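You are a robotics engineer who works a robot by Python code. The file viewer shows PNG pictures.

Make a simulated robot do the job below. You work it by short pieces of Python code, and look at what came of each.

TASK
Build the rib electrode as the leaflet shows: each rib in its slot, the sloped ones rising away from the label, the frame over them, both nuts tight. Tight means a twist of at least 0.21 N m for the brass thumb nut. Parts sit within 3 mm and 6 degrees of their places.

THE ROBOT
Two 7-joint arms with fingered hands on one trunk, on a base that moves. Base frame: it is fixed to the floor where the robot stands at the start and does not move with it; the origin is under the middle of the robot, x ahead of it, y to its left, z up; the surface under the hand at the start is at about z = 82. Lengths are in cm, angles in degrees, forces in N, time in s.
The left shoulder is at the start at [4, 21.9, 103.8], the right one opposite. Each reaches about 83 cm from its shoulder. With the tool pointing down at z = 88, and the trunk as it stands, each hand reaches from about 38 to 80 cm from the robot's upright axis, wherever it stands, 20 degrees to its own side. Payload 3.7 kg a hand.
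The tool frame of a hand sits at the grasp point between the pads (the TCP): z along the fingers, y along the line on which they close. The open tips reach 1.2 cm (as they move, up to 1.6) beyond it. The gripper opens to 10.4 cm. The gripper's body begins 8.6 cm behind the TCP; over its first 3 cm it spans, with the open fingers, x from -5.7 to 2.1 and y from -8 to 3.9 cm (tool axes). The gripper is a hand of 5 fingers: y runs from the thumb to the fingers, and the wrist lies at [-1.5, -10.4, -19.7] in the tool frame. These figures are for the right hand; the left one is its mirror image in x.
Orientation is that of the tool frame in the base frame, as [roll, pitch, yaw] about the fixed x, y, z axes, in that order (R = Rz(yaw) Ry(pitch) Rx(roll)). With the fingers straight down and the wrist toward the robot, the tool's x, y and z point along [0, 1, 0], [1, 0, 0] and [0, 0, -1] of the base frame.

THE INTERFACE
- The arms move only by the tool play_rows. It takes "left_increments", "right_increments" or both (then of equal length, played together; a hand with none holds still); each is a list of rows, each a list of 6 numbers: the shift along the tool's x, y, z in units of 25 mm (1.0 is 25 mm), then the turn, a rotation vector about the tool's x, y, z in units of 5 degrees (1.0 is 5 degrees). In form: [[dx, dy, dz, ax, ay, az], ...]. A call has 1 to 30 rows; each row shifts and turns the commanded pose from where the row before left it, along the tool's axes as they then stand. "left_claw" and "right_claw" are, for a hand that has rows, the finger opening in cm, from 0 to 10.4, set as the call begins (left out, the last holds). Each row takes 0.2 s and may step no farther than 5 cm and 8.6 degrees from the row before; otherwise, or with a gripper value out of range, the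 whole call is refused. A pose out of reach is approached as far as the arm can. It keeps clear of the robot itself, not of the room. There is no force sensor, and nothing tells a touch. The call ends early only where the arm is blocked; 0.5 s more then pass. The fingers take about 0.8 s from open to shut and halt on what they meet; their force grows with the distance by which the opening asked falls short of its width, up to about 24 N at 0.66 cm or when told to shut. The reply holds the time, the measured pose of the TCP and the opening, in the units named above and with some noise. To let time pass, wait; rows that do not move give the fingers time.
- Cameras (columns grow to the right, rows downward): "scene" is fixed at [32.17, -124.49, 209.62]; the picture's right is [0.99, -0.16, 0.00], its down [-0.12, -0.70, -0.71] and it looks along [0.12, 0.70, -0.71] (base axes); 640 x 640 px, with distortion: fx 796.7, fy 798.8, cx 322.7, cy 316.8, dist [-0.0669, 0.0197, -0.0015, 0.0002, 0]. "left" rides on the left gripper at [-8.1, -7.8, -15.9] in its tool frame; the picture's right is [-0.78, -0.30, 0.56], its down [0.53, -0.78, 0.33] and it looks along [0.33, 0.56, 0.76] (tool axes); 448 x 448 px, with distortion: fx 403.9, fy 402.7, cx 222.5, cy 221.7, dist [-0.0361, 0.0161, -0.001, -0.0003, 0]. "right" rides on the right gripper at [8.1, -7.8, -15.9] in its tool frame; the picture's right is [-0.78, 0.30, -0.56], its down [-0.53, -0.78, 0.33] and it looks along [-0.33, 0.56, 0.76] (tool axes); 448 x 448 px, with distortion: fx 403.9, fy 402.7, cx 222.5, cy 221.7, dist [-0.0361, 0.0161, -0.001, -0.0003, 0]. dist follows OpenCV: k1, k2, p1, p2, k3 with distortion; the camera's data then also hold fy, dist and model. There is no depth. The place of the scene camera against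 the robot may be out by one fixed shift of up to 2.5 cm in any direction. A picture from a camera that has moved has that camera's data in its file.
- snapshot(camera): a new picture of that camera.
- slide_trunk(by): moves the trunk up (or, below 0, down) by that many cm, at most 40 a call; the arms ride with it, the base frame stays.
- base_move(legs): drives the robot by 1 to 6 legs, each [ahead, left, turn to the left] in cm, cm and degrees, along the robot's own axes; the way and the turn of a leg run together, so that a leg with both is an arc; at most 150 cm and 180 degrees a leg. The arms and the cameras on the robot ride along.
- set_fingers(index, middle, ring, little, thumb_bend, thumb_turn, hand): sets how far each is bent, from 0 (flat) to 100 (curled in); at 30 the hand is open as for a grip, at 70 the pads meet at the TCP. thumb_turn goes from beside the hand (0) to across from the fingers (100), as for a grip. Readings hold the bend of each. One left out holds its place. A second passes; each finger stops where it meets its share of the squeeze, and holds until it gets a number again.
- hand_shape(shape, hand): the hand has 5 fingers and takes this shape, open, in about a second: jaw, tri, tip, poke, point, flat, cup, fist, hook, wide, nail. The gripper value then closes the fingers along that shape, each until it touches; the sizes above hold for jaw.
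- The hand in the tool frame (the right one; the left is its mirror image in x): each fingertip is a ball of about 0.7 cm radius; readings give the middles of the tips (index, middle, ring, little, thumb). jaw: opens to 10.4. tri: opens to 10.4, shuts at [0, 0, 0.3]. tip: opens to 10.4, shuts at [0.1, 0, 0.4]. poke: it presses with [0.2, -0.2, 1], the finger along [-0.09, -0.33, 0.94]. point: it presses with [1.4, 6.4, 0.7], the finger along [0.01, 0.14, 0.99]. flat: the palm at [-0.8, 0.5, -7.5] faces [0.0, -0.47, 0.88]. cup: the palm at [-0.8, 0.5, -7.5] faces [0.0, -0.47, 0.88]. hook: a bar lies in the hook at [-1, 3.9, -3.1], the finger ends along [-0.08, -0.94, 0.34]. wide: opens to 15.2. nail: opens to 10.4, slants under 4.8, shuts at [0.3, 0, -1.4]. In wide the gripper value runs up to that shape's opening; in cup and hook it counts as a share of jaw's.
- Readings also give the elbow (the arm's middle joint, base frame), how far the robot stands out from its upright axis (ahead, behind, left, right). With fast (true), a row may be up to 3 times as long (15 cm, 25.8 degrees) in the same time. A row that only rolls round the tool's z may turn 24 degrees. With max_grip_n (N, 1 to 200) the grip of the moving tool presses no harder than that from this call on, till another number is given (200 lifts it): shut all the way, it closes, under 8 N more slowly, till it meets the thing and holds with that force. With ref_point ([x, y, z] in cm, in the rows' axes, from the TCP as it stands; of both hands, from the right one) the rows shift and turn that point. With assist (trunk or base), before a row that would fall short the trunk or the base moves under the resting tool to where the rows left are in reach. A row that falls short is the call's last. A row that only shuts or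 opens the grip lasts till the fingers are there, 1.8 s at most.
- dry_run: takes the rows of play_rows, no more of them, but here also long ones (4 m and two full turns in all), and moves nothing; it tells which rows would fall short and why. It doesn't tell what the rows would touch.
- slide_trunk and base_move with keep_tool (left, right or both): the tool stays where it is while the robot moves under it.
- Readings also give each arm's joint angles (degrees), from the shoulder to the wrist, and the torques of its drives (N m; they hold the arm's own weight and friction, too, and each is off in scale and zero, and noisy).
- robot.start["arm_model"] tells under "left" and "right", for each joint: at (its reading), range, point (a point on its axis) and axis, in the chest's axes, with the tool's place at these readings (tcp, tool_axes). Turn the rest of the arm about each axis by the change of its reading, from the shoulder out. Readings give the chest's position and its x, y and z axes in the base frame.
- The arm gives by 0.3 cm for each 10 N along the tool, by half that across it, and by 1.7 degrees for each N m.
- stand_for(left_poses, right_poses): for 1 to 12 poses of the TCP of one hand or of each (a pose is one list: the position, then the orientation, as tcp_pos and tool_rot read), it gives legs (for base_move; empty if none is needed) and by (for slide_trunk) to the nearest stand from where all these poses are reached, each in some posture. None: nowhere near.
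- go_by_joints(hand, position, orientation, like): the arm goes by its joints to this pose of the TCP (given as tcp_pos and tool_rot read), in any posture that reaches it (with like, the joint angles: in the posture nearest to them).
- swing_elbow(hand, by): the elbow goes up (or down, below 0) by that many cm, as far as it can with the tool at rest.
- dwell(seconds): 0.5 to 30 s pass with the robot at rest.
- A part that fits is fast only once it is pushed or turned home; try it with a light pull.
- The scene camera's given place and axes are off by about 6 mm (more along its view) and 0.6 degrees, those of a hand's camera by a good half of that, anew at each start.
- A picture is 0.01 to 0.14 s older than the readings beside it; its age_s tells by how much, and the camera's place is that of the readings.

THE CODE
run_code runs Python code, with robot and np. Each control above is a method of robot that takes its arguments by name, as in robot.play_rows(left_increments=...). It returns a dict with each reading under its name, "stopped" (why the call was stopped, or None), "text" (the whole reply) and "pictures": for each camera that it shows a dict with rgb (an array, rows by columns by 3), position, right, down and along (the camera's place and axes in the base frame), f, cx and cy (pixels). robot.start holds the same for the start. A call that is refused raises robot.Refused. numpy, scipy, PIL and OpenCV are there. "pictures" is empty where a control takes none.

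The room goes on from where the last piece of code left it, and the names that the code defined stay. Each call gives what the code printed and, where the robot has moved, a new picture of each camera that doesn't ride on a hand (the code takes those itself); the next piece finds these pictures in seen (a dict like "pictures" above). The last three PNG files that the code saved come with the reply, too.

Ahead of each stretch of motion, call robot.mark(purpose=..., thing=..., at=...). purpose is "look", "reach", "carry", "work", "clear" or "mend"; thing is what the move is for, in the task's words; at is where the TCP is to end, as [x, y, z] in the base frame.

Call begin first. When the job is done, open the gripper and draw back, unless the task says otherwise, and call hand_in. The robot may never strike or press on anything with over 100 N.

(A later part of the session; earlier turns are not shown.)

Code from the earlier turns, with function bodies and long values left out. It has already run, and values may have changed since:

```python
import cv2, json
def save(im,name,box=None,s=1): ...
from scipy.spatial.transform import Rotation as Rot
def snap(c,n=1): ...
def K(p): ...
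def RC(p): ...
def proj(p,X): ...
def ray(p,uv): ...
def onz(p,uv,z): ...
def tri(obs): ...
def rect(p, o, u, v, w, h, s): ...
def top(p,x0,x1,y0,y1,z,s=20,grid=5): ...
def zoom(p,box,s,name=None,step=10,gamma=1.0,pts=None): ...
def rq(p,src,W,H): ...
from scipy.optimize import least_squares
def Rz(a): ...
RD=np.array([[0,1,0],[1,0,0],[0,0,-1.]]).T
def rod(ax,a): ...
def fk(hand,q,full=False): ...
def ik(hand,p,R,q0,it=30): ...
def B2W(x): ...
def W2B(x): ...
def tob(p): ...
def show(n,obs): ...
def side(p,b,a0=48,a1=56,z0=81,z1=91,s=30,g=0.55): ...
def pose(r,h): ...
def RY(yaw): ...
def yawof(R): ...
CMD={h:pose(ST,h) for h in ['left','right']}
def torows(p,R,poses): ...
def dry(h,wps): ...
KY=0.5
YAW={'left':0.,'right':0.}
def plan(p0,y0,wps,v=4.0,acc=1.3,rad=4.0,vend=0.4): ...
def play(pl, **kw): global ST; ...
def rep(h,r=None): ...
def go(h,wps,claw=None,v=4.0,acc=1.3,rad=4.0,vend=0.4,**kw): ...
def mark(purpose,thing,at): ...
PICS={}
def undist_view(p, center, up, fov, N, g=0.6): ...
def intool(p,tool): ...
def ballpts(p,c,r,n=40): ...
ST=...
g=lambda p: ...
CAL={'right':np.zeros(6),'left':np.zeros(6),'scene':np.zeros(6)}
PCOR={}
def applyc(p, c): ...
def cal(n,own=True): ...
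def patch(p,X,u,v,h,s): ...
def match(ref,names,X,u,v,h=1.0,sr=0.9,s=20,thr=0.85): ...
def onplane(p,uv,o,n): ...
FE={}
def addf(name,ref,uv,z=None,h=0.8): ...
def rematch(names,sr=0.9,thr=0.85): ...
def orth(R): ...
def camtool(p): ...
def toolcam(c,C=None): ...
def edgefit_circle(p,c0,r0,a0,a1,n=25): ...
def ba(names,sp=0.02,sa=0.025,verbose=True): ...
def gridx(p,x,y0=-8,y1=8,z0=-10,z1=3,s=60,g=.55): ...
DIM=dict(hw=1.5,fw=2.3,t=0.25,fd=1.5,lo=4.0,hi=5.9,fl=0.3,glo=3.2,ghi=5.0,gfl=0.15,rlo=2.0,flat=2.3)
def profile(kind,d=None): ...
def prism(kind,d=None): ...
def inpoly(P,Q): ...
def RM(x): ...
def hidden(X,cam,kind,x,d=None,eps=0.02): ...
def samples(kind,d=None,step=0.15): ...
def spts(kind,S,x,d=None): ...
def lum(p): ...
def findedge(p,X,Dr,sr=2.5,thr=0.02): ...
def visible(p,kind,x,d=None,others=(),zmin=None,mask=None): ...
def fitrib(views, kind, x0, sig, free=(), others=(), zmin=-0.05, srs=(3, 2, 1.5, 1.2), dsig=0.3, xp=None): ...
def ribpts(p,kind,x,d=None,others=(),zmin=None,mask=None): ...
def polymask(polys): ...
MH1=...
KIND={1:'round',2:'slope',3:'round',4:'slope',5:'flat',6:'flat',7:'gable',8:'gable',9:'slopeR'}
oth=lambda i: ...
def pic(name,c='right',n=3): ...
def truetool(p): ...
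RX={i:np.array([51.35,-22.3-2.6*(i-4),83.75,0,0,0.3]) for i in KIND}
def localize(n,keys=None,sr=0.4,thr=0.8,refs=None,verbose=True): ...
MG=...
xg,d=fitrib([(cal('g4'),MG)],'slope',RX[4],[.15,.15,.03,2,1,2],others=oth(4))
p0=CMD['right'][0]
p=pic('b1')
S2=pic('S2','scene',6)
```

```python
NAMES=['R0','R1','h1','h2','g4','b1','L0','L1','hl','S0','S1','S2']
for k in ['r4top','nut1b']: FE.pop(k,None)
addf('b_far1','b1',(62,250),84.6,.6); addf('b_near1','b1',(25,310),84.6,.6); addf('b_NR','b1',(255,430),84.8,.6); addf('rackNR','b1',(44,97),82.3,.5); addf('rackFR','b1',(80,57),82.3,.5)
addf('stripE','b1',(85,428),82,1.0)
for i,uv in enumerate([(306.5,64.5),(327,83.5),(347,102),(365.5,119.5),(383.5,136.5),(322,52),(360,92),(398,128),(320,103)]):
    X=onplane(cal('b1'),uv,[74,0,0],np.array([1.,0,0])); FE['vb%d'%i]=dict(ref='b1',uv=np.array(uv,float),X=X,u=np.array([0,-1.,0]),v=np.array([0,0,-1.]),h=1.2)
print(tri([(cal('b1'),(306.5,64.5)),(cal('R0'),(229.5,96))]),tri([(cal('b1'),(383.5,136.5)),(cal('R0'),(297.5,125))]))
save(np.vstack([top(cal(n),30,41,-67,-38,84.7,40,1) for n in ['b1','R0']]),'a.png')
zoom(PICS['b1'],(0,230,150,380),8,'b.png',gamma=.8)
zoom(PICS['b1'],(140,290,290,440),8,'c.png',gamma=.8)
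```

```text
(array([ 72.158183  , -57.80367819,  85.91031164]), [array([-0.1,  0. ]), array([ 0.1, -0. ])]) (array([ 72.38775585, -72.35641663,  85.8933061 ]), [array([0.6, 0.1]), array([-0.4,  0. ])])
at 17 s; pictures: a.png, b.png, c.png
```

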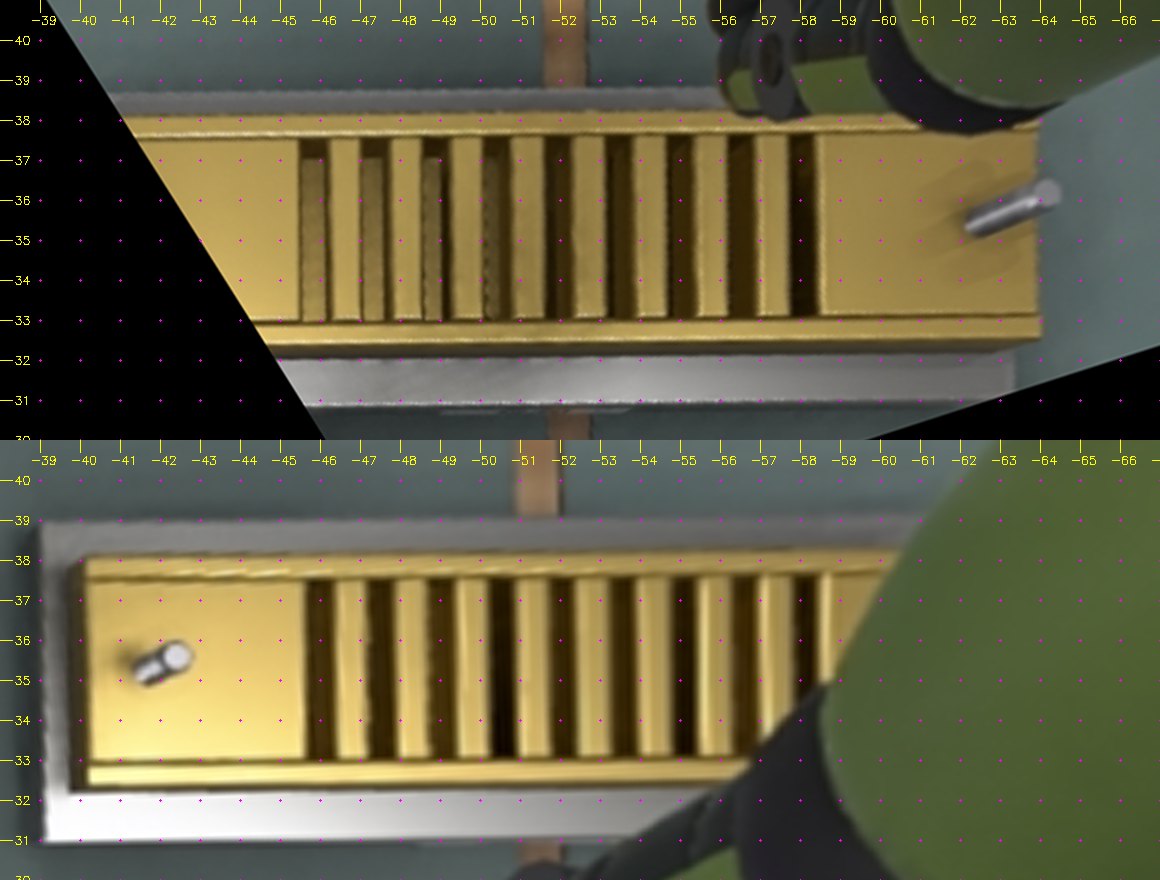

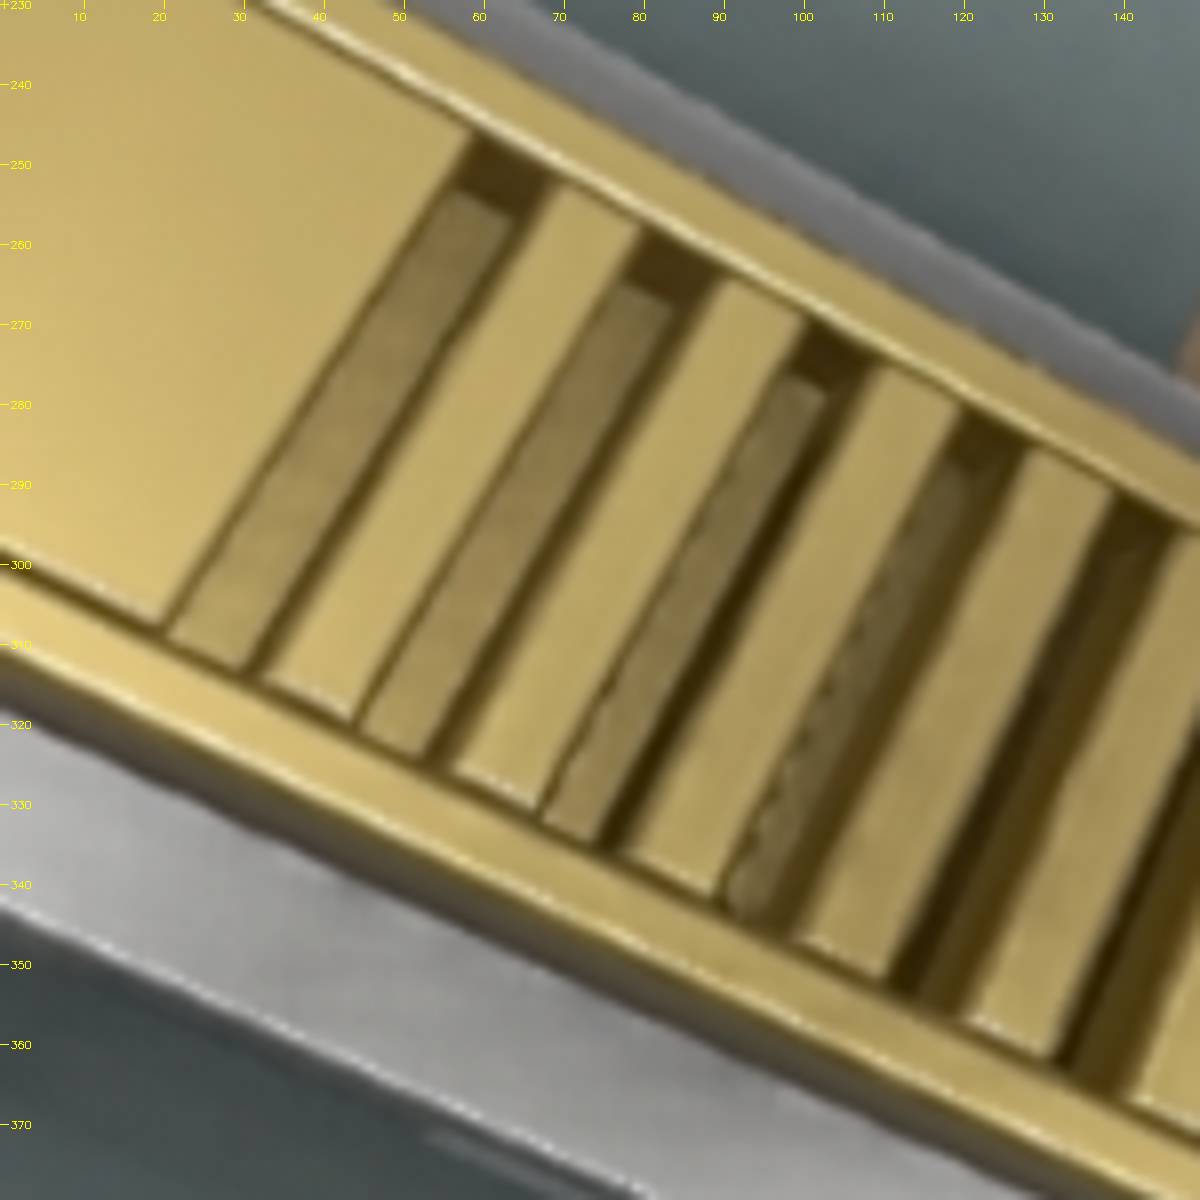

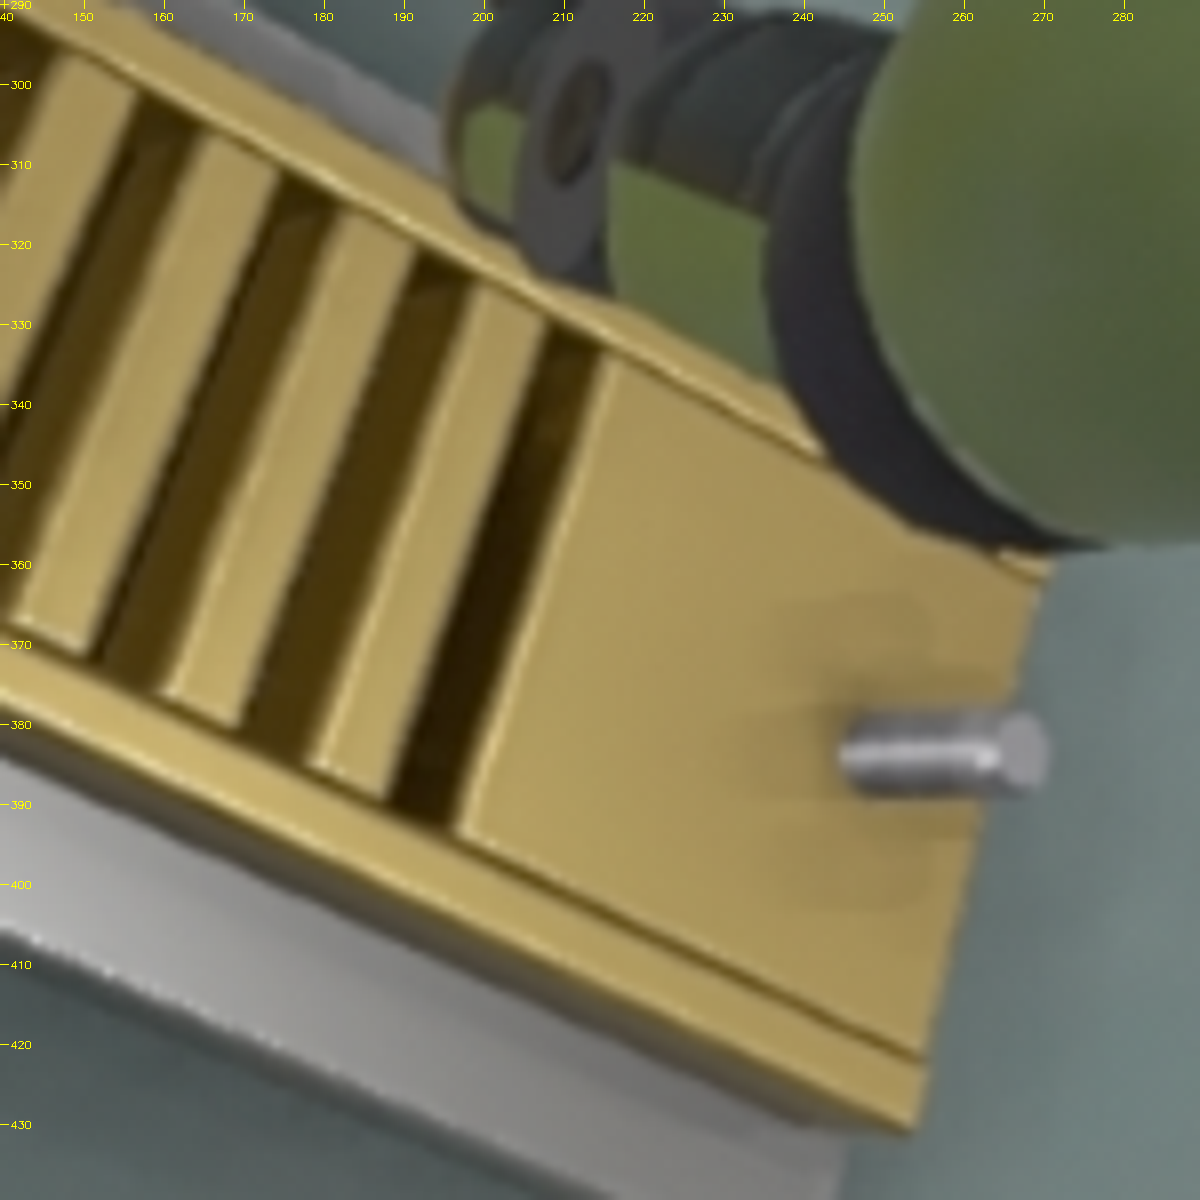

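```python
for i in range(9):
    f=FE['vb%d'%i]; f['X']=onplane(cal('b1'),f['uv'],[72.2,0,0],np.array([1.,0,0]))
for k in ['b_far1','b_near1','b_NR']: FE[k]['X']=onz(cal('b1'),FE[k]['uv'],84.9)
addf('b_far4','b1',(123,283),84.9,.7);addf('b_near4','b1',(94,344),84.9,.7);addf('b_far8','b1',(195,324),84.9,.6);addf('b_near9','b1',(192,391),84.9,.7)
addf('studL','R0',(111,325),87,.45);addf('studR','b1',(267.5,383.3),87,.4)
FE['studL']['man']={'R1':np.array([18.8,399.3])}
rematch(NAMES,0.5,0.8); ba(NAMES,sp=0.08,sa=0.08)
for k,f in FE.items():
    if not k.startswith('lf'): print(k,f['X'].round(2),list(f['obs']))
for n in ['h1','h2','g4','b1']:
    t,R=truetool(cal(n)); print(n,t.round(2),(t-PICS[n]['cmd'][0]).round(2),np.degrees(Rot.from_matrix(R@RD.T).as_rotvec()).round(2))
```

```text
cost 78.65830313045038
right [ 0.11  0.09 -0.14 -0.04 -0.35 -0.12] [0.05 0.05 0.12 0.12 0.11 0.1 ]
left [ 0.12 -0.04 -0.21 -0.13  0.53 -0.37] [0.07 0.07 0.12 0.12 0.12 0.1 ]
scene [-0.34  0.   -1.4  -0.03  0.15  0.55] [0.36 0.4  0.39 0.13 0.12 0.13]
R0 23 med 0.12 max 0.7 [-0.08  0.1  -0.03 -0.08 -0.07 -0.1 ]
R1 20 med 0.14 max 0.4 [ 0.   -0.   -0.03  0.06 -0.03 -0.07]
h1 23 med 0.14 max 1.8 [-0.01 -0.05 -0.05  0.05 -0.02  0.15]
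h2 19 med 0.1 max 1.0 [ 0.03 -0.05 -0.04  0.03  0.06 -0.04]
g4 15 med 0.08 max 0.6 [ 0.05  0.05  0.11 -0.06  0.02 -0.01]
b1 19 med 0.08 max 0.2 [ 0.01 -0.05  0.02  0.    0.    0.05]
L0 33 med 0.16 max 0.9 [ 0.04  0.02 -0.03 -0.04  0.04  0.04]
L1 31 med 0.11 max 0.4 [ 0.04 -0.04 -0.02  0.03  0.05 -0.09]
hl 12 med 0.12 max 0.4 [-0.03 -0.01  0.05  0.02 -0.02  0.01]
S0 47 med 0.1 max 0.3 [ 0. -0.  0.  0.  0. -0.]
S1 37 med 0.09 max 0.3 [-0.  0. -0.  0. -0.  0.]
S2 46 med 0.09 max 0.3 [-0.  0. -0. -0. -0.  0.]
scrFL [ 53.2  -12.05  82.39] ['L0', 'L1']
scrNL [ 49.25 -12.09  82.33] ['L0', 'L1']
scrFR [ 53.49 -37.59  82.27] ['R0', 'R1', 'b1', 'S0', 'S1', 'S2']
scrNR [ 49.47 -37.63  82.31] ['R0', 'R1', 'h1', 'b1', 'S0', 'S1']
holeL [ 62.85 -14.47  83.99] ['h1', 'h2', 'g4', 'L0', 'L1', 'S0', 'S2']
holeR [ 62.96 -35.06  84.15] ['R1', 'R0', 'L0', 'S0', 'S1', 'S2']
stscr [ 60.16 -15.47  82.35] ['h1', 'h2', 'g4', 'L0', 'L1']
nut1 [60.15 -7.34 83.67] ['L1', 'L0', 'hl', 'S0', 'S2']
nut2 [47.22 11.51 83.68] ['hl', 'S1', 'S2']
wb1 [52.64 -1.45 82.35] ['L1', 'L0', 'hl', 'S2']
wb2 [52.82 10.23 82.3 ] ['hl']
ch1 [43.18  0.62 82.3 ] ['L1']
plug [ 64.37 -47.61  82.8 ] ['R1', 'R0', 'b1']
hold [ 50.09 -51.53  85.37] ['R1', 'R0', 'b1', 'S0', 'S1', 'S2']
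wash [58.22 23.09 83.75] ['hl', 'L0', 'S0', 'S1', 'S2']
wash2 [64.62 30.64 82.77] ['hl', 'L0', 'S0', 'S2']
strip [69.86 -6.54 81.82] ['h1', 'L0', 'L1', 'hl', 'S0', 'S2']
scrFL2 [ 53.16 -12.03  82.38] ['h2', 'L0', 'L1']
rackFL [ 54.19 -12.79  82.88] ['h2', 'h1', 'g4', 'L0', 'L1']
frNL [ 60.03 -13.2   84.03] ['h2', 'h1', 'g4', 'L0', 'L1']
frFL [ 65.29 -13.21  84.09] ['h2', 'h1', 'g4', 'L0', 'L1', 'S0', 'S2']
blk [ 60.07 -16.68  83.06] ['h2', 'h1', 'g4', 'L0', 'L1', 'S0', 'S1', 'S2']
r2top [ 52.47 -16.99  89.95] ['h2', 'h1', 'g4', 'L0']
b_far1 [ 37.31 -45.73  85.07] ['b1', 'R0', 'R1', 'S0', 'S2']
b_near1 [ 32.99 -45.81  84.9 ] ['b1']
b_NR [ 32.61 -63.97  84.9 ] ['b1']
rackNR [ 48.57 -38.38  82.21] ['b1', 'R0', 'R1', 'S0', 'S1']
rackFR [ 54.35 -38.35  82.21] ['b1', 'R0', 'R1', 'S0', 'S1', 'S2']
stripE [ 28.75 -53.06  82.  ] ['b1']
vb0 [ 72.05 -57.77  85.95] ['b1', 'R0']
vb1 [ 72.2  -61.38  85.91] ['b1']
vb2 [ 72.19 -64.98  85.91] ['b1', 'R0', 'S0', 'S2']
vb3 [ 72.23 -68.58  85.85] ['b1', 'R0', 'S0', 'S1', 'S2']
vb4 [ 72.23 -72.18  85.88] ['b1', 'R0']
vb5 [ 72.18 -57.9   88.34] ['b1', 'R0', 'S0', 'S1', 'S2']
vb6 [ 72.25 -64.92  88.  ] ['b1', 'R0', 'S0', 'S1', 'S2']
vb7 [ 72.32 -72.23  88.05] ['b1', 'R0', 'S0', 'S1', 'S2']
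vb8 [ 72.21 -62.89  83.27] ['b1', 'R0', 'S0', 'S1', 'S2']
b_far4 [ 37.41 -50.25  85.08] ['b1', 'R0', 'R1', 'S0', 'S2']
b_near4 [ 33.05 -50.34  85.11] ['b1', 'R0', 'S0', 'S2']
b_far8 [ 37.43 -56.36  85.05] ['b1', 'R0', 'S0', 'S1', 'S2']
b_near9 [ 33.13 -57.88  85.11] ['b1', 'S0', 'S1', 'S2']
studL [ 35.13 -41.53  87.35] ['R0', 'R1', 'S0']
studR [ 35.42 -62.47  87.  ] ['b1']
h1 [ 51.59 -22.05  95.94] [-0.01 -0.05 -0.06] [-0.11  0.13  0.2 ]
h2 [ 51.18 -22.32  88.84] [-0.17  0.03 -0.16] [-0.13  0.13  0.14]
g4 [ 51.43 -22.29  87.64] [-0.07  0.03 -0.11] [-0.07  0.21  0.2 ]
b1 [ 35.51 -52.29  94.97] [-0.09  0.01 -0.03] [0.1  0.06 0.22]
at 17 s; pictures: none, as the robot has not moved
```

```python
ZB=85.07
def prof(p,a0,a1,b0,b1,z,s=100):
    im=rect(p,[a1,b1,z],[0,-1,0],[-1,0,0],b1-b0,a1-a0,s).astype(float).mean(2); return im
def crossings(v,x):
    g=np.gradient(cv2.GaussianBlur(v[None],(0,0),3)[0]); o=[]
    for i in range(1,len(g)-1):
        if abs(g[i])>abs(g[i-1]) and abs(g[i])>=abs(g[i+1]) and abs(g[i])>0.45*np.abs(g).max(): o.append((round(x[i],2),int(np.sign(g[i]))))
    return o
for n in ['b1','R0']:
  for a0 in [33.4,36.6]:
    im=prof(cal(n),a0,a0+.4,-59.2,-44.8,ZB); c=crossings(im.mean(0),-44.8-(np.arange(im.shape[1])+.5)/100); print(n,a0,[float(x*1) for x,s in c if s<0],[float(x) for x,s in c if s>0])
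for bb in [-43.5,-51.05,-60]:
    im=prof(cal('b1'),32,38.6,bb-.2,bb+.2,ZB); v=im.mean(1); a=38.6-(np.arange(len(v))+.5)/100
    print(bb,'dark lines',a[70:170][np.argmin(v[70:170])].round(2),a[520:590][np.argmin(v[520:590])].round(2))
RX={i:np.array([51.33+0.006*2.6*(i-4),-22.24-2.6*(i-4),83.75,0,0,0.4]) for i in KIND}
s2=cal('S2')
x4,d=fitrib([(s2,None)],'slope',[51.4,-22.24,84.1,0,-10,0.4],[.3,.05,.3,1.5,5,1],others=oth(4),srs=(2,1.5,1))
for i in [1,2,7,8,9,5,6]:
    fr={'gable':('glo','ghi'),'round':('rlo',),'flat':('flat',)}.get(KIND[i],())
    fitrib([(s2,None),(cal('R0'),None),(cal('R1'),None),(cal('h2'),MH1),(cal('h1'),MH1)],KIND[i],RX[i],[.2,.2,.05,1,.5,1],free=fr,others=oth(i),srs=(2,1.5,1))
zoom(s2,(300,275,360,335),16,'a.png',gamma=.6,pts=ribpts(s2,'slope',x4,None,oth(4)))
```

```text
b1 33.4 [-45.42, -46.1, -46.92, -47.52, -48.43, -48.96, -49.94, -51.5, -52.98, -54.5, -56.0, -57.52] [-45.56, -46.28, -47.06, -47.78, -48.56, -49.19, -50.68, -52.28, -53.78, -55.29, -56.78, -58.28]
b1 36.6 [-45.42, -46.92, -48.42, -48.92, -49.93, -51.47, -53.0, -54.5, -55.97, -57.5] [-46.24, -47.74, -49.24, -50.72, -52.2, -53.66, -55.2, -56.66, -58.2]
R0 33.4 [-45.5, -46.94, -47.0, -48.47, -50.0, -51.52, -53.0, -54.5, -56.04, -57.04] [-46.24, -47.76, -49.24, -50.74, -52.2, -53.7, -53.76, -55.22, -56.76]
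R0 36.6 [-45.44, -46.96, -48.46, -49.98, -51.46, -52.96, -54.5, -55.46, -56.0, -56.93, -57.56, -58.46] [-46.26, -47.7, -49.22, -50.66, -52.14, -53.66, -55.22, -56.7, -58.22]
-43.5 dark lines 37.46 33.4
-51.05 dark lines 37.52 32.98
-60 dark lines 37.6 33.06
slope x [ 51.51 -22.25  84.13  -0.82 -12.4   -0.91] +- [0.04 0.05 0.08 0.63 0.58 0.8 ] {} n 139 med 0.14
Traceback (most recent call last):
  File "code32", line 21, in <module>
    fitrib([(s2,None),(cal('R0'),None),(cal('R1'),None),(cal('h2'),MH1),(cal('h1'),MH1)],KIND[i],RX[i],[.2,.2,.05,1,.5,1],free=fr,others=oth(i),srs=(2,1.5,1))
    ~~~~~~^^^^^^^^^^^^^^^^^^^^^^^^^^^^^^^^^^^^^^^^^^^^^^^^^^^^^^^^^^^^^^^^^^^^^^^^^^^^^^^^^^^^^^^^^^^^^^^^^^^^^^^^^^^^^^^^^^^^^^^^^^^^^^^^^^^^^^^^^^^^^^^^^^^^
  File "code22", line 58, in fitrib
    S=visible(p,kind,x,d,others,zmin,mask); X,Dr,_=spts(kind,S,x,d); e,nr,ok,w=findedge(p,X,Dr,sr); M.append((p,S[ok],e[ok],nr[ok],w[ok]))
                                                                               ~~~~~~~~^^^^^^^^^^^
  File "code22", line 35, in findedge
    v=v+cv2.remap(g,xy[...,0],xy[...,1],cv2.INTER_CUBIC)/3
        ~~~~~~~~~^^^^^^^^^^^^^^^^^^^^^^^^^^^^^^^^^^^^^^^
cv2.error: OpenCV(4.12.0) /io/opencv/modules/imgproc/src/imgwarp.cpp:1703: error: (-215:Assertion failed) !_map1.empty() in function 'remap'
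at 17 s; pictures: none, as the robot has not moved
```

```python
_fe=findedge
def findedge(p,X,Dr,sr=2.5,thr=0.02):
    if len(X)==0: return np.zeros((0,2)),np.zeros((0,2)),np.zeros(0,bool),np.zeros(0)
    return _fe(p,X,Dr,sr,thr)
for i in [1,2,7,8,9,5,6]:
    fr={'gable':('glo','ghi'),'round':('rlo',),'flat':('flat',)}.get(KIND[i],())
    print(i,end=' ');fitrib([(s2,None),(cal('R0'),None),(cal('R1'),None),(cal('h2'),MH1),(cal('h1'),MH1),(cal('b1'),None)],KIND[i],RX[i],[.2,.2,.05,1,.5,1],free=fr,others=oth(i),srs=(2,1.5,1))
SLOT={i:np.array([35.25+0.013*(i-5),-51.85-1.5025*(i-5),ZB]) for i in range(1,10)}
def RO(o):
    o=np.r_[o,0,0][:3] if np.ndim(o) else (o,0,0)
    return Rot.from_euler('ZYX',[o[0],o[2],-o[1]],degrees=True).as_matrix()@RD   # yaw, lean to the left, pitch
def oof(R,near=0):
    y,p,r=Rot.from_matrix(R@RD.T).as_euler('ZYX',degrees=True); return np.array([near+(y-near+180)%360-180,-r,p])
ORI={'left':np.zeros(3),'right':np.zeros(3)}
def o3(o): return np.r_[o,0,0][:3].astype(float)
def plan(p0,o0,wps,v=4.0,acc=1.3,rad=4.0,vend=0.4,v0=None):
    pts=[np.r_[p0,o3(o0)*KY]]+[np.r_[np.asarray(p,float),o3(y)*KY] for p,y in wps]
    dense=[pts[0]]
    for i in range(1,len(pts)-1):
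        a,b,c=pts[i-1],pts[i],pts[i+1]
        la,lc=np.linalg.norm(a-b),np.linalg.norm(c-b)
        ra=rad[i-1] if np.ndim(rad) else rad
        r=min(ra,la*(0.5 if i>1 else 0.9),lc*(0.5 if i<len(pts)-2 else 0.9))
        s,e=b+(a-b)/la*r,b+(c-b)/lc*r
        for t in np.linspace(0,1,12): dense.append((1-t)**2*s+2*t*(1-t)*b+t*t*e)
    dense.append(pts[-1]); dense=np.array(dense)
    S=np.r_[0,np.cumsum(np.linalg.norm(np.diff(dense,axis=0),axis=1))]; L=S[-1]
    for n in range(1,300):
        k=np.arange(n); up=acc*(k+0.7)
        if v0 is not None: up=np.r_[v0,v0[-1]+acc*(k+1)][:n]
        st=np.minimum(v,np.minimum(up,vend+acc*(n-1-k)))
        if st.sum()>=L: break
    s=np.cumsum(st)*L/st.sum()
    Q=np.stack([np.interp(s,S,dense[:,j]) for j in range(6)],1)
    return [(q[:3],q[3:]/KY) for q in Q]
def play(pl,quiet=False,**kw):
    global ST
    n=max(len(x) for x in pl.values())
    pl={h:[(np.asarray(p,float),RO(o3(y)),o3(y)) for p,y in list(x)+[x[-1]]*(n-len(x))] for h,x in pl.items()}
    for i in range(0,n,30):
        args=dict(kw)
        for h,x in pl.items(): args[h+'_increments']=torows(*CMD[h],[(p,R) for p,R,_ in x[i:i+30]])
        r=robot.play_rows(**args); ST=r
        for h,x in pl.items():
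            p,R,y=x[i:i+30][-1]; CMD[h]=(p,R); ORI[h]=y; YAW[h]=y[0]
        if r['stopped']:
            print('STOPPED',r['stopped']); print(r['text']); raise RuntimeError('stopped')
    if not quiet:
        for h in pl: rep(h)
    return r
def go(h,wps,claw=None,v=4.0,acc=1.3,rad=4.0,vend=0.4,v0=None,**kw):
    if claw is not None: kw[h+'_claw']=claw
    return play({h:plan(CMD[h][0],ORI[h],wps,v,acc,rad,vend,v0)},**kw)
def hold(h,n=1,**kw): return play({h:[(CMD[h][0],ORI[h])]*n},**kw)
def dry(h,wps):
    r=robot.dry_run(**{h+'_increments':torows(*CMD[h],[(np.asarray(p,float),RO(o3(y))) for p,y in wps])}); print(r['text'].split('\n')[0]); return r
OFF=np.array([-0.08,0.01,-0.1]); OFFO=np.array([0.2,0.05,0.15])  # true minus commanded
PIN=np.array([0.02,-0.05,0.35])
def grasp_pose(x,hg,lean,up=0.):
    Rr=RM(x); R=Rr@RO((0,lean,0)); p=x[:3]+Rr@np.array([0,0,hg+up])-R@PIN
    return p-OFF,oof(R)-OFFO
x4[3]=0;x4[5]=0.4
pg,og=grasp_pose(x4,2.6,-10); ph,oh=grasp_pose(x4,2.6,-10,2.0); pu,ou=grasp_pose(x4,2.6,-10,8.5)
print(pg,og)
wps=[(pu,ou),(ph,oh)]
dry('right',wps)
mark('mend','tipped sloped rib in the rack',pg)
go('right',wps,claw=5.0,rad=4)
p=pic('h3');save(p['rgb'],'r.png',None,2.5); localize('h3')
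```

```text
1 round x [ 51.29 -14.37  83.73   0.55   0.    -0.59] +- [0.02 0.01 0.04 0.15 0.44 0.15] {'rlo': 2.29} n 198 med 0.27
2 slope x [ 51.25 -16.97  83.75   0.55   0.41   0.79] +- [0.02 0.01 0.02 0.1  0.26 0.12] {} n 368 med 0.16
7 gable x [ 51.37 -30.08  83.75  -0.64   0.43   0.94] +- [0.02 0.01 0.04 0.24 0.4  0.24] {'glo': 3.45, 'ghi': 5.06} n 236 med 0.18
8 gable x [ 51.37 -32.64  83.72   0.36   0.83   0.12] +- [0.01 0.01 0.02 0.18 0.24 0.22] {'glo': 3.48, 'ghi': 5.18} n 361 med 0.18
9 slopeR x [ 51.38 -35.27  83.81  -0.15   1.01   0.43] +- [0.01 0.01 0.01 0.11 0.11 0.16] {} n 570 med 0.21
5 flat x [ 5.134e+01 -2.484e+01  8.372e+01 -6.000e-02  4.000e-01  6.800e-01] +- [0.01 0.02 0.03 0.43 0.36 0.28] {'flat': 2.41} n 187 med 0.12
6 flat x [ 51.38 -27.4   83.71   0.18   0.1    0.31] +- [0.02 0.02 0.04 0.76 0.44 0.46] {'flat': 2.37} n 70 med 0.14
[ 51.00957707 -22.34036725  87.11002431] [  0.20636767 -10.00584283 -12.55315722]
every row is in reach
right t 20.8 cmd [ 50.58 -22.34  89.06] yaw 0.2 err [ 0.03  0.05 -0.15] [-0.3 -0.1 -0. ] grip 5.01 q [88, 29, -84, 108, -138, 78, -95]
h3 tool by camera [ 50.54 -22.17  88.91] -cmd [-0.04  0.17 -0.16] [-0.27  0.03  0.11]
h3 n 23 med 0.31 tool [ 50.56 -22.34  88.98] -cmd [-0.02  0.   -0.09] [-0.34 -0.02  0.01]
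at 21 s; pictures: scene, r.png
```

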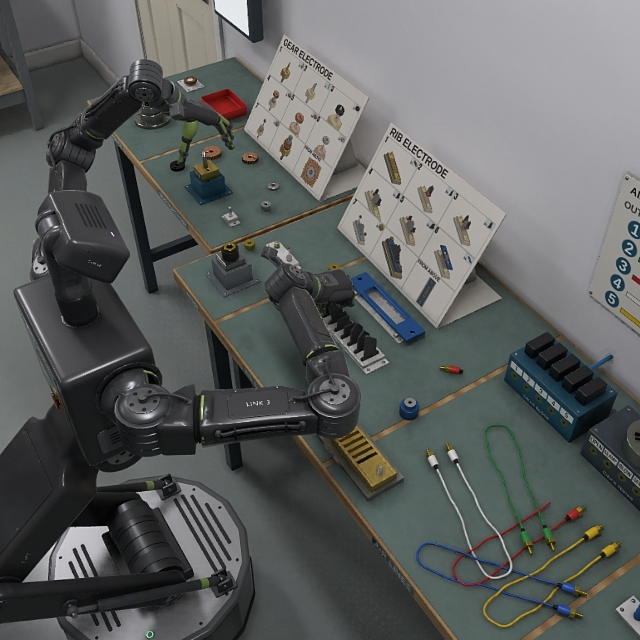

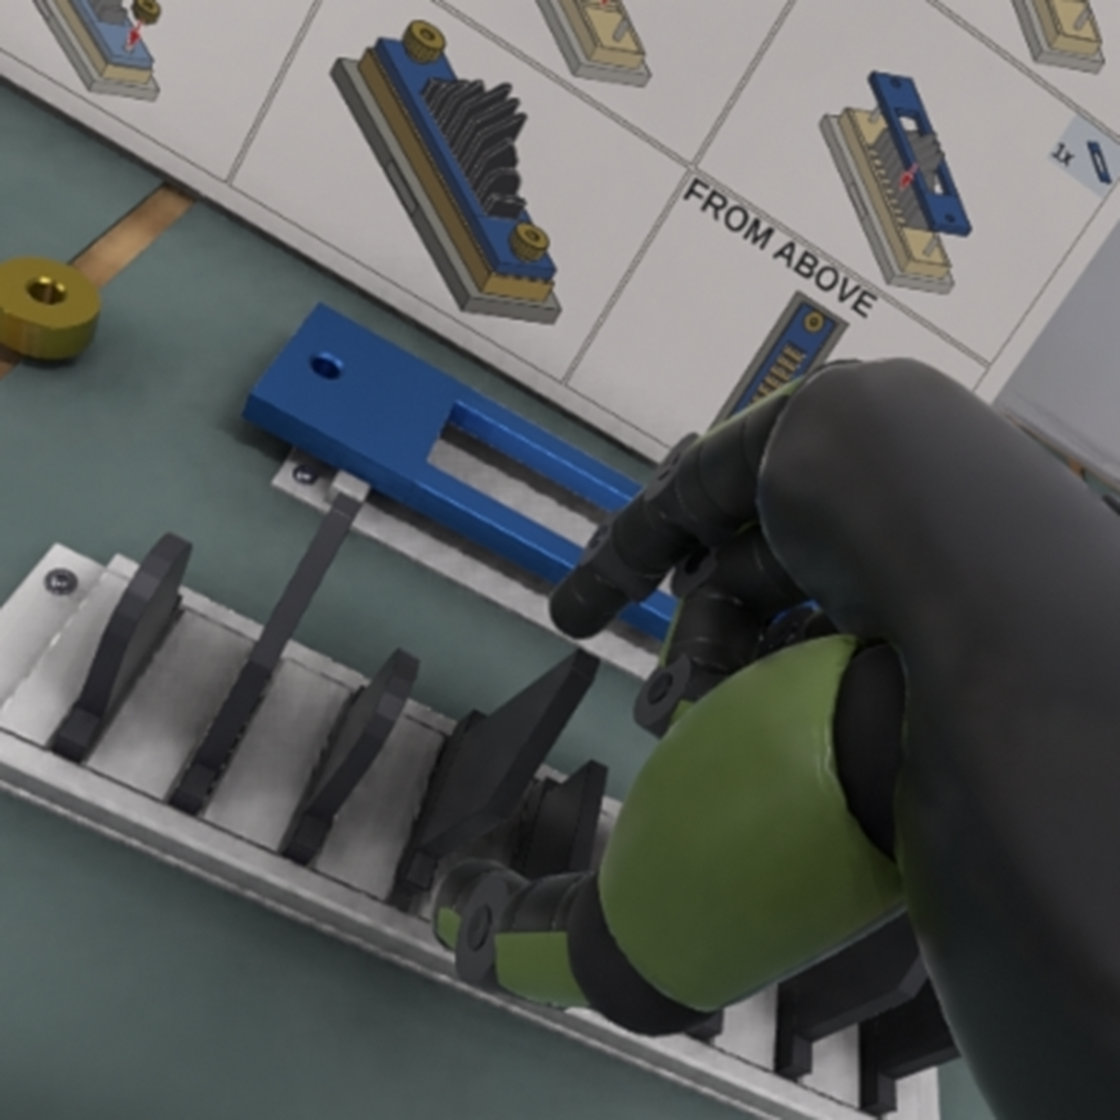

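```python
DIM.update(glo=3.45,ghi=5.1,rlo=2.3,flat=2.4)
NAMES+=['h3']
rematch(NAMES,0.4,0.8); ba(NAMES,sp=0.08,sa=0.08,verbose=False); print(CAL)
for n in ['h1','h2','g4','b1','h3']:
    t,R=truetool(cal(n)); print(n,t.round(2),(t-PICS[n]['cmd'][0]).round(2),np.degrees(Rot.from_matrix(R@PICS[n]['cmd'][1].T).as_rotvec()).round(2))
for i in KIND:
    if i==4: continue
    print(i,end=' ');RX[i],_=fitrib([(cal('S2'),None),(cal('R0'),None),(cal('R1'),None),(cal('h2'),MH1),(cal('h1'),MH1),(cal('h3'),MH1),(cal('b1'),None)],KIND[i],RX[i],[.2,.2,.05,1,.5,1],others=oth(i),srs=(2,1.5,1))
x4,d=fitrib([(cal('S2'),None),(cal('h3'),MH1)],'slope',x4,[.3,.1,.3,1.5,5,1],others=oth(4),srs=(3,2,1.5,1),zmin=-0.8)
h=cal('h3')
zoom(h,(60,190,260,380),6.2,'b.png',gamma=0.45,pts=np.vstack([ribpts(h,'slope',x4,d,oth(4),-.8,MH1),ribpts(h,'slope',RX[2],d,oth(2),-.05),ribpts(h,'round',RX[3],d,oth(3),-.05)]))
print(ST['right_fingertips'])
```

```text
{'right': array([ 0.11188593,  0.09898738, -0.1157008 , -0.01070285, -0.33339415,
       -0.13970672]), 'left': array([ 0.1145596 , -0.04568999, -0.2060987 , -0.15584269,  0.5241918 ,
       -0.39701221]), 'scene': array([-0.17291407, -0.02093136, -1.4890153 , -0.03709341,  0.09861357,
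        0.53768177])}
h1 [ 51.58 -22.02  95.93] [-0.02 -0.02 -0.07] [-0.09  0.14  0.22]
h2 [ 51.18 -22.29  88.82] [-0.17  0.06 -0.18] [-0.12  0.14  0.16]
g4 [ 51.43 -22.27  87.62] [-0.07  0.05 -0.13] [-0.06  0.22  0.21]
b1 [ 35.51 -52.28  94.97] [-0.09  0.02 -0.03] [0.11 0.07 0.22]
h3 [ 50.56 -22.31  88.96] [-0.02  0.03 -0.1 ] [-0.31 -0.01  0.01]
1 round x [ 5.128e+01 -1.440e+01  8.376e+01  2.400e-01 -6.000e-02  8.500e-01] +- [0.02 0.01 0.02 0.13 0.41 0.12] {} n 275 med 0.32
2 slope x [ 51.25 -16.95  83.74   0.64   0.51   1.07] +- [0.01 0.   0.02 0.06 0.23 0.09] {} n 500 med 0.19
3 round x [ 5.128e+01 -1.961e+01  8.377e+01  1.000e-02  8.000e-01  6.400e-01] +- [0.01 0.01 0.02 0.16 0.32 0.16] {} n 277 med 0.25
5 flat x [ 51.35 -24.8   83.7    0.47   0.48   0.83] +- [0.01 0.02 0.02 0.39 0.33 0.25] {} n 230 med 0.15
6 flat x [ 5.140e+01 -2.739e+01  8.368e+01  2.600e-01  7.000e-02  4.000e-01] +- [0.02 0.02 0.03 0.73 0.43 0.46] {} n 71 med 0.14
7 gable x [ 51.39 -30.07  83.71  -0.54   0.3    0.92] +- [0.02 0.01 0.03 0.24 0.38 0.24] {} n 238 med 0.18
8 gable x [ 5.138e+01 -3.263e+01  8.372e+01  4.700e-01  9.000e-01  2.000e-02] +- [0.01 0.01 0.01 0.16 0.23 0.21] {} n 400 med 0.21
9 slopeR x [ 51.4  -35.27  83.78  -0.18   1.     0.39] +- [0.01 0.01 0.01 0.11 0.1  0.16] {} n 587 med 0.21
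slope x [ 5.153e+01 -2.218e+01  8.418e+01  3.600e-01 -1.285e+01 -1.000e-02] +- [0.02 0.01 0.02 0.15 0.27 0.24] {} n 268 med 0.19
[[0.06, 3.2, 0.38], [-0.95, -0.35, -4.75], [-2.47, -0.73, -5.49], [-3.69, -0.87, -6.2], [0.01, -3.34, 0.25]]
at 21 s; pictures: b.png
```

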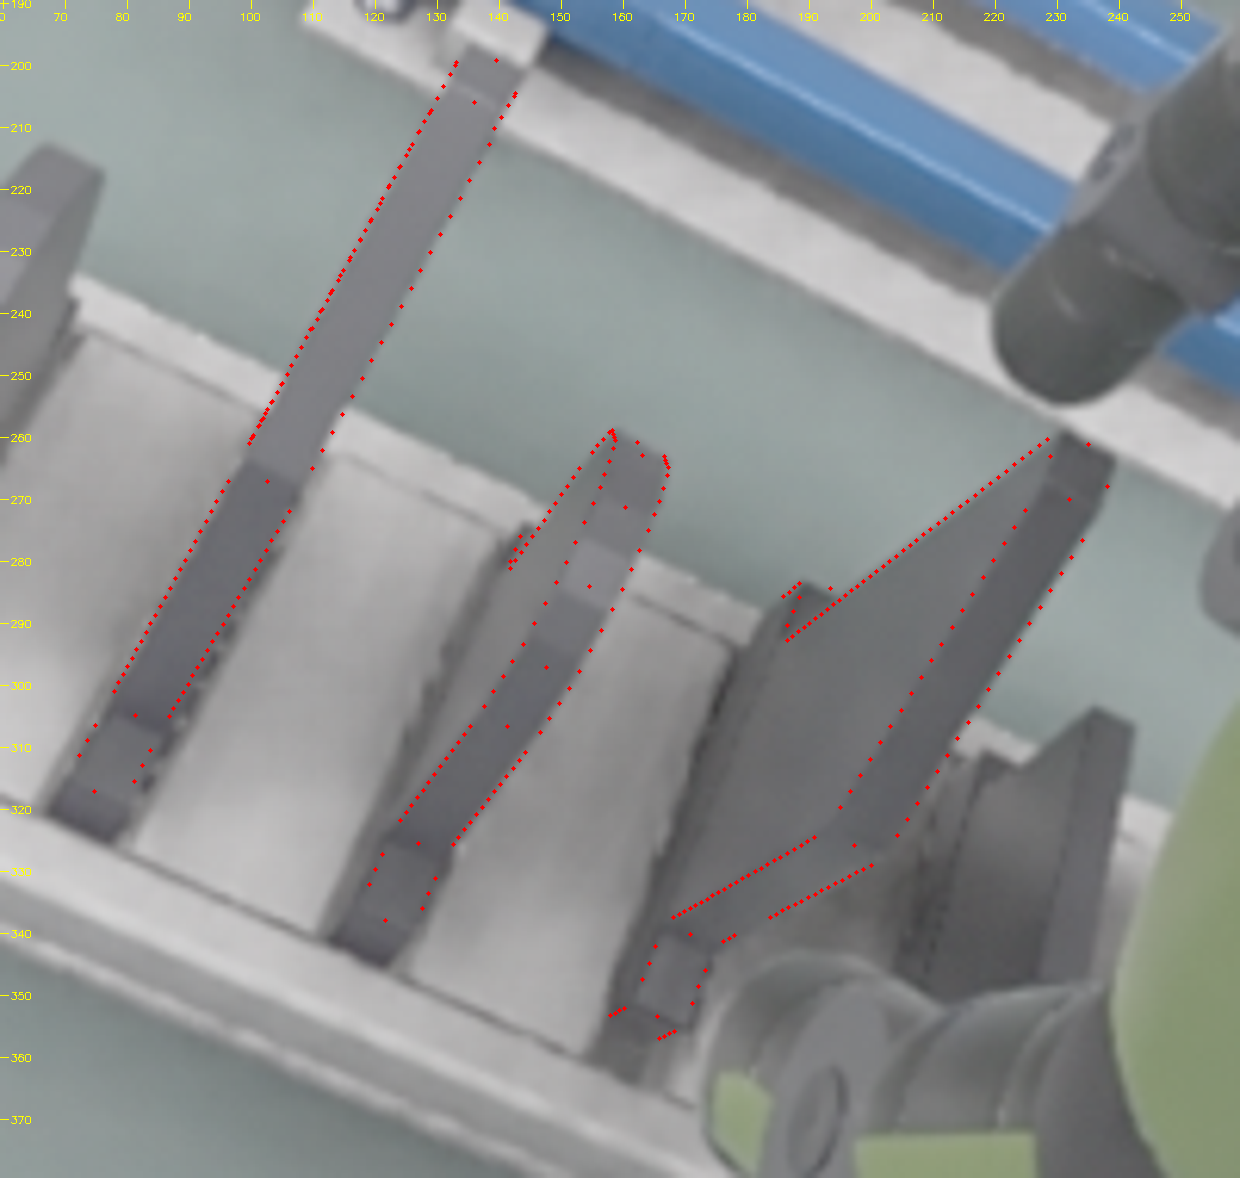

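```python
OFF=np.array([-0.06,0.03,-0.1]); OFFO=np.array([0.1,0.2,0.05])
pg,og=grasp_pose(x4,2.6,-10); print(pg,og)
go('right',[(pg,og)],v=1.0,acc=0.5,vend=0.3)
hold('right',right_claw=0,max_grip_n=14)
print(ST['right_fingertips'],ST['right_bend'])
p=pic('g4b');localize('g4b'); a=zoom(p,(130,220,290,380),4.5,gamma=0.45)
go('right',[(pg+[0,0,0.6],og)],v=0.3,acc=0.3,vend=0.3)
print(ST['right_fingertips'],ST['right_bend'])
p=pic('g4c');localize('g4c'); b=zoom(p,(130,220,290,380),4.5,gamma=0.45)
save(np.hstack([a,b]),'a.png')
```

```text
[ 50.9871539  -22.30909579  87.15803843] [ -0.14795627 -10.56487632 -12.90076846]
right t 22.0 cmd [ 50.99 -22.31  87.16] yaw -0.1 err [-0.04  0.01  0.06] [-0.1 -0.2  0.2] grip 5.01 q [85, 29, -85, 108, -141, 76, -94]
right t 23.9 cmd [ 50.99 -22.31  87.16] yaw -0.1 err [-0.05  0.02  0.07] [-0.1 -0.2  0.2] grip 2.37 q [85, 29, -85, 108, -141, 76, -94]
[[-0.07, 1.66, 0.47], [-0.92, -0.5, -5.21], [-2.49, -0.69, -6.09], [-3.53, -0.66, -6.53], [0.0, -2.05, 0.33]] [62.0, 96.0, 98.0, 99.0, 59.0, 100.0]
g4b tool by camera [ 50.92 -22.42  87.1 ] -cmd [-0.06 -0.11 -0.06] [-0.21 -0.16  0.3 ]
g4b n 20 med 0.29 tool [ 50.92 -22.34  87.1 ] -cmd [-0.07 -0.03 -0.06] [-0.2  -0.13  0.28]
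right t 25.0 cmd [ 50.99 -22.31  87.76] yaw -0.1 err [-0.11  0.1  -0.06] [-0.2 -0.2  0.2] grip 2.36 q [86, 29, -84, 108, -140, 76, -94]
[[-0.07, 1.66, 0.47], [-0.92, -0.22, -5.73], [-2.52, -0.46, -6.62], [-3.66, -0.49, -7.08], [0.0, -2.05, 0.33]] [62.0, 100.0, 100.0, 100.0, 59.0, 100.0]
g4c tool by camera [ 50.91 -22.28  87.6 ] -cmd [-0.08  0.03 -0.15] [-0.24 -0.12  0.23]
g4c n 22 med 0.18 tool [ 50.94 -22.15  87.67] -cmd [-0.05  0.16 -0.08] [-0.21 -0.15  0.24]
at 25 s; pictures: scene, a.png
```

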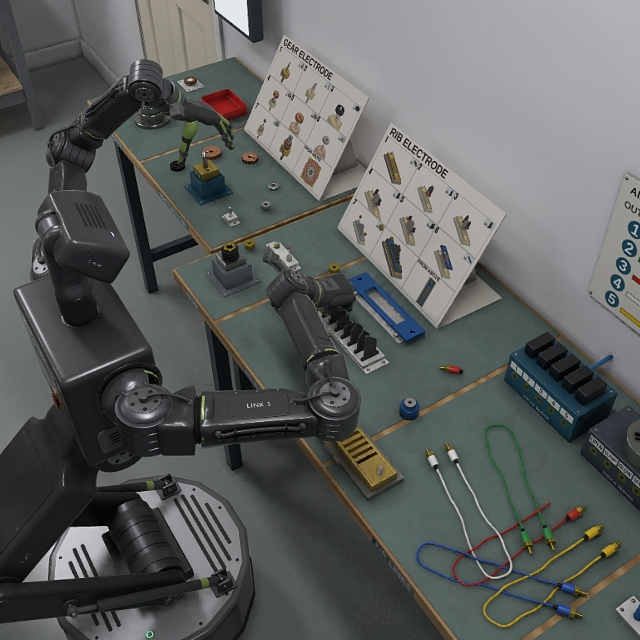

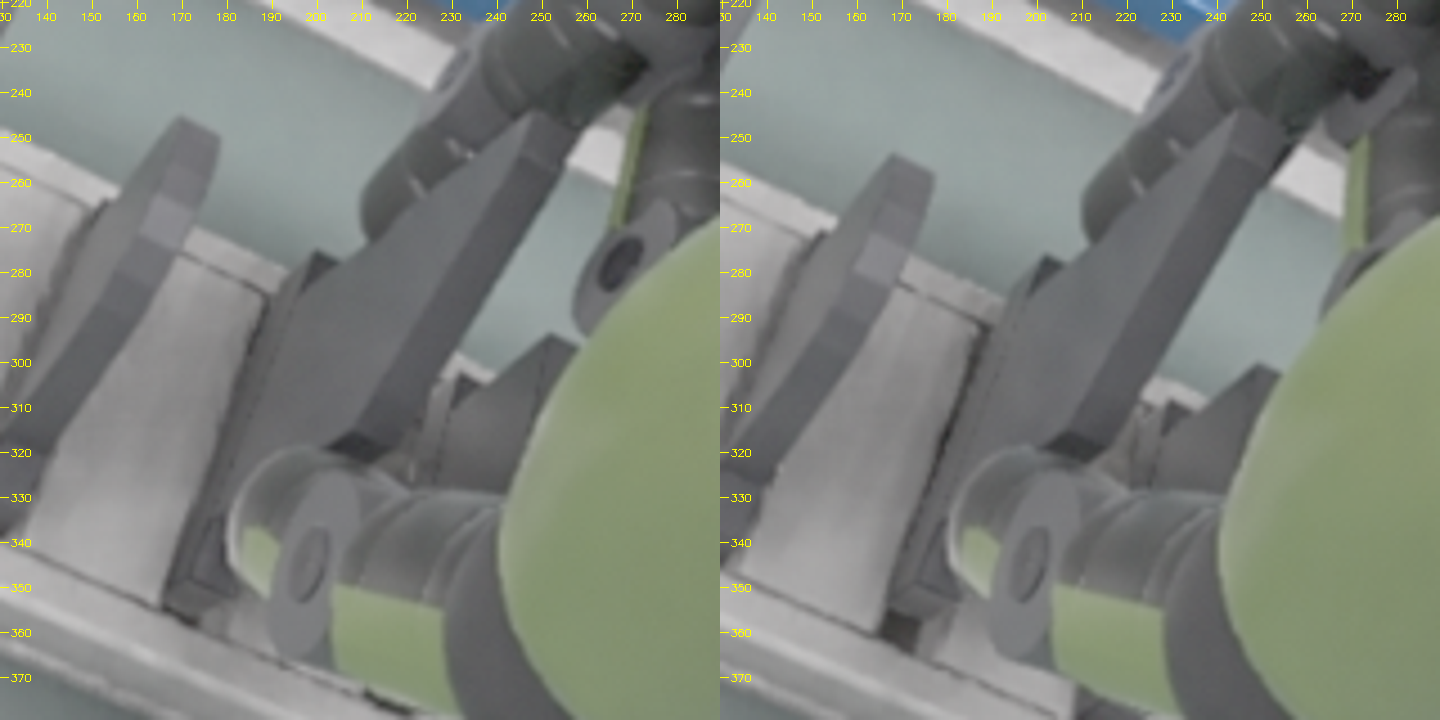

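```python
def compose(p,R,x):  # x given in frame (p,R) -> outer
    return np.r_[p+R@x[:3],np.degrees(Rot.from_matrix(R@RM(x)).as_rotvec())]
# the hand's own frame F: origin TCP, axes = tool @ RD.T (so upright rib at zero lean has zero rotation)
def handcam(n):
    p=cal(n); t,R=truetool(p); return intool(p,(t,R@RD.T))
def to_hand(n,x):
    t,R=truetool(cal(n)); F=R@RD.T; return compose(-F.T@t,F.T,x)
def to_bench(n,x):
    t,R=truetool(cal(n)); return compose(t,R@RD.T,x)
MG=polymask([[(448,190),(360,138),(320,144),(280,165),(275,240),(266,262),(256,285),(250,300),(238,326),(215,321),(203,316),(188,319),(178,335),(182,355),(190,372),(230,380),(280,395),(362,355),(380,448),(448,448)]])
def inhand(n,kind,x0,sig=(.1,.1,.1,3,3,3),mask=None,name='a.png',zmin=None,box=(130,220,290,390),srs=(3,2,1.5,1.2),xp=None):
    hc=handcam(n); mask=MG if mask is None else mask
    x,d=fitrib([(hc,mask)],kind,x0,sig,zmin=zmin,srs=srs,xp=xp)
    if name: zoom(hc,box,6,name,gamma=.45,pts=ribpts(hc,kind,x,None,(),zmin,mask))
    return x
xh0=to_hand('g4b',x4); print(xh0.round(2))
XH=inhand('g4c','slope',xh0,zmin=-.8)
def place_pose(xh,target,yaw=0.5):
    # commanded pose that puts the held rib's origin at target, upright
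    F=Rz(yaw)@RM(xh).T; p=np.asarray(target)-F@xh[:3]
    return p-OFF,oof(F@RD,yaw)-OFFO
print(place_pose(XH,SLOT[5]+[0,0,2.5]))
```

```text
[ -0.06  -0.38  -2.96 -10.05   0.16  -0.23]
slope x [ -0.21  -0.46  -3.   -11.66   0.72  -0.14] +- [0.04 0.03 0.07 0.18 0.41 0.29] {} n 98 med 0.14
(array([ 35.48141114, -52.02964587,  90.70274842]), array([  0.46366258, -11.85783743,  -0.7837585 ]))
at 25 s; pictures: a.png
```

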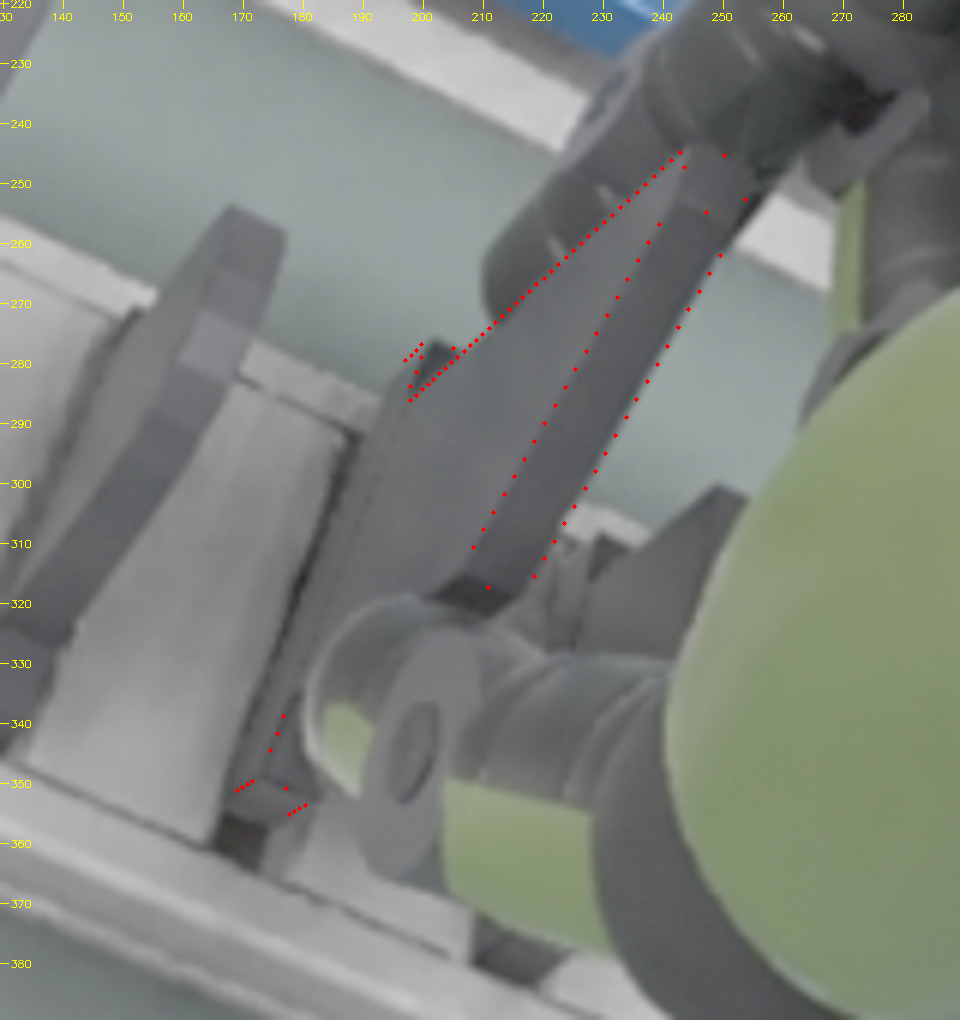

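```python
pt,ot=place_pose(XH,SLOT[5]+[0,0,2.5])
mark('carry','first tall sloped rib to the middle slot',pt-[0,0,2.5])
p0=CMD['right'][0]; o0=ORI['right']
wps=[(p0+[0,0,6.5],o0),(pt+[0,0,3.3],ot),(pt,ot)]
go('right',wps,v=3.2,acc=0.7,rad=[3.5,3],v0=[0.4,0.5,0.7])
print(ST['right_fingertips'])
p=pic('b2');localize('b2');save(p['rgb'],'r.png',None,2.5)
```

```text
right t 29.8 cmd [ 35.48 -52.03  90.7 ] yaw 0.5 err [-0.11  0.08  0.23] [-0.3 -0.1  0.2] grip 2.23 q [85, 92, -71, 130, -98, 65, -135]
[[-0.07, 1.66, 0.47], [-0.92, -0.31, -5.79], [-2.55, -0.42, -6.45], [-3.66, -0.49, -7.08], [0.0, -2.05, 0.33]]
b2 tool by camera [ 35.47 -51.95  90.94] -cmd [-0.01  0.08  0.24] [-0.33 -0.17  0.18]
b2 n 14 med 0.16 tool [ 35.47 -51.93  90.85] -cmd [-0.01  0.1   0.15] [-0.28 -0.12  0.22]
at 30 s; pictures: scene, r.png
```

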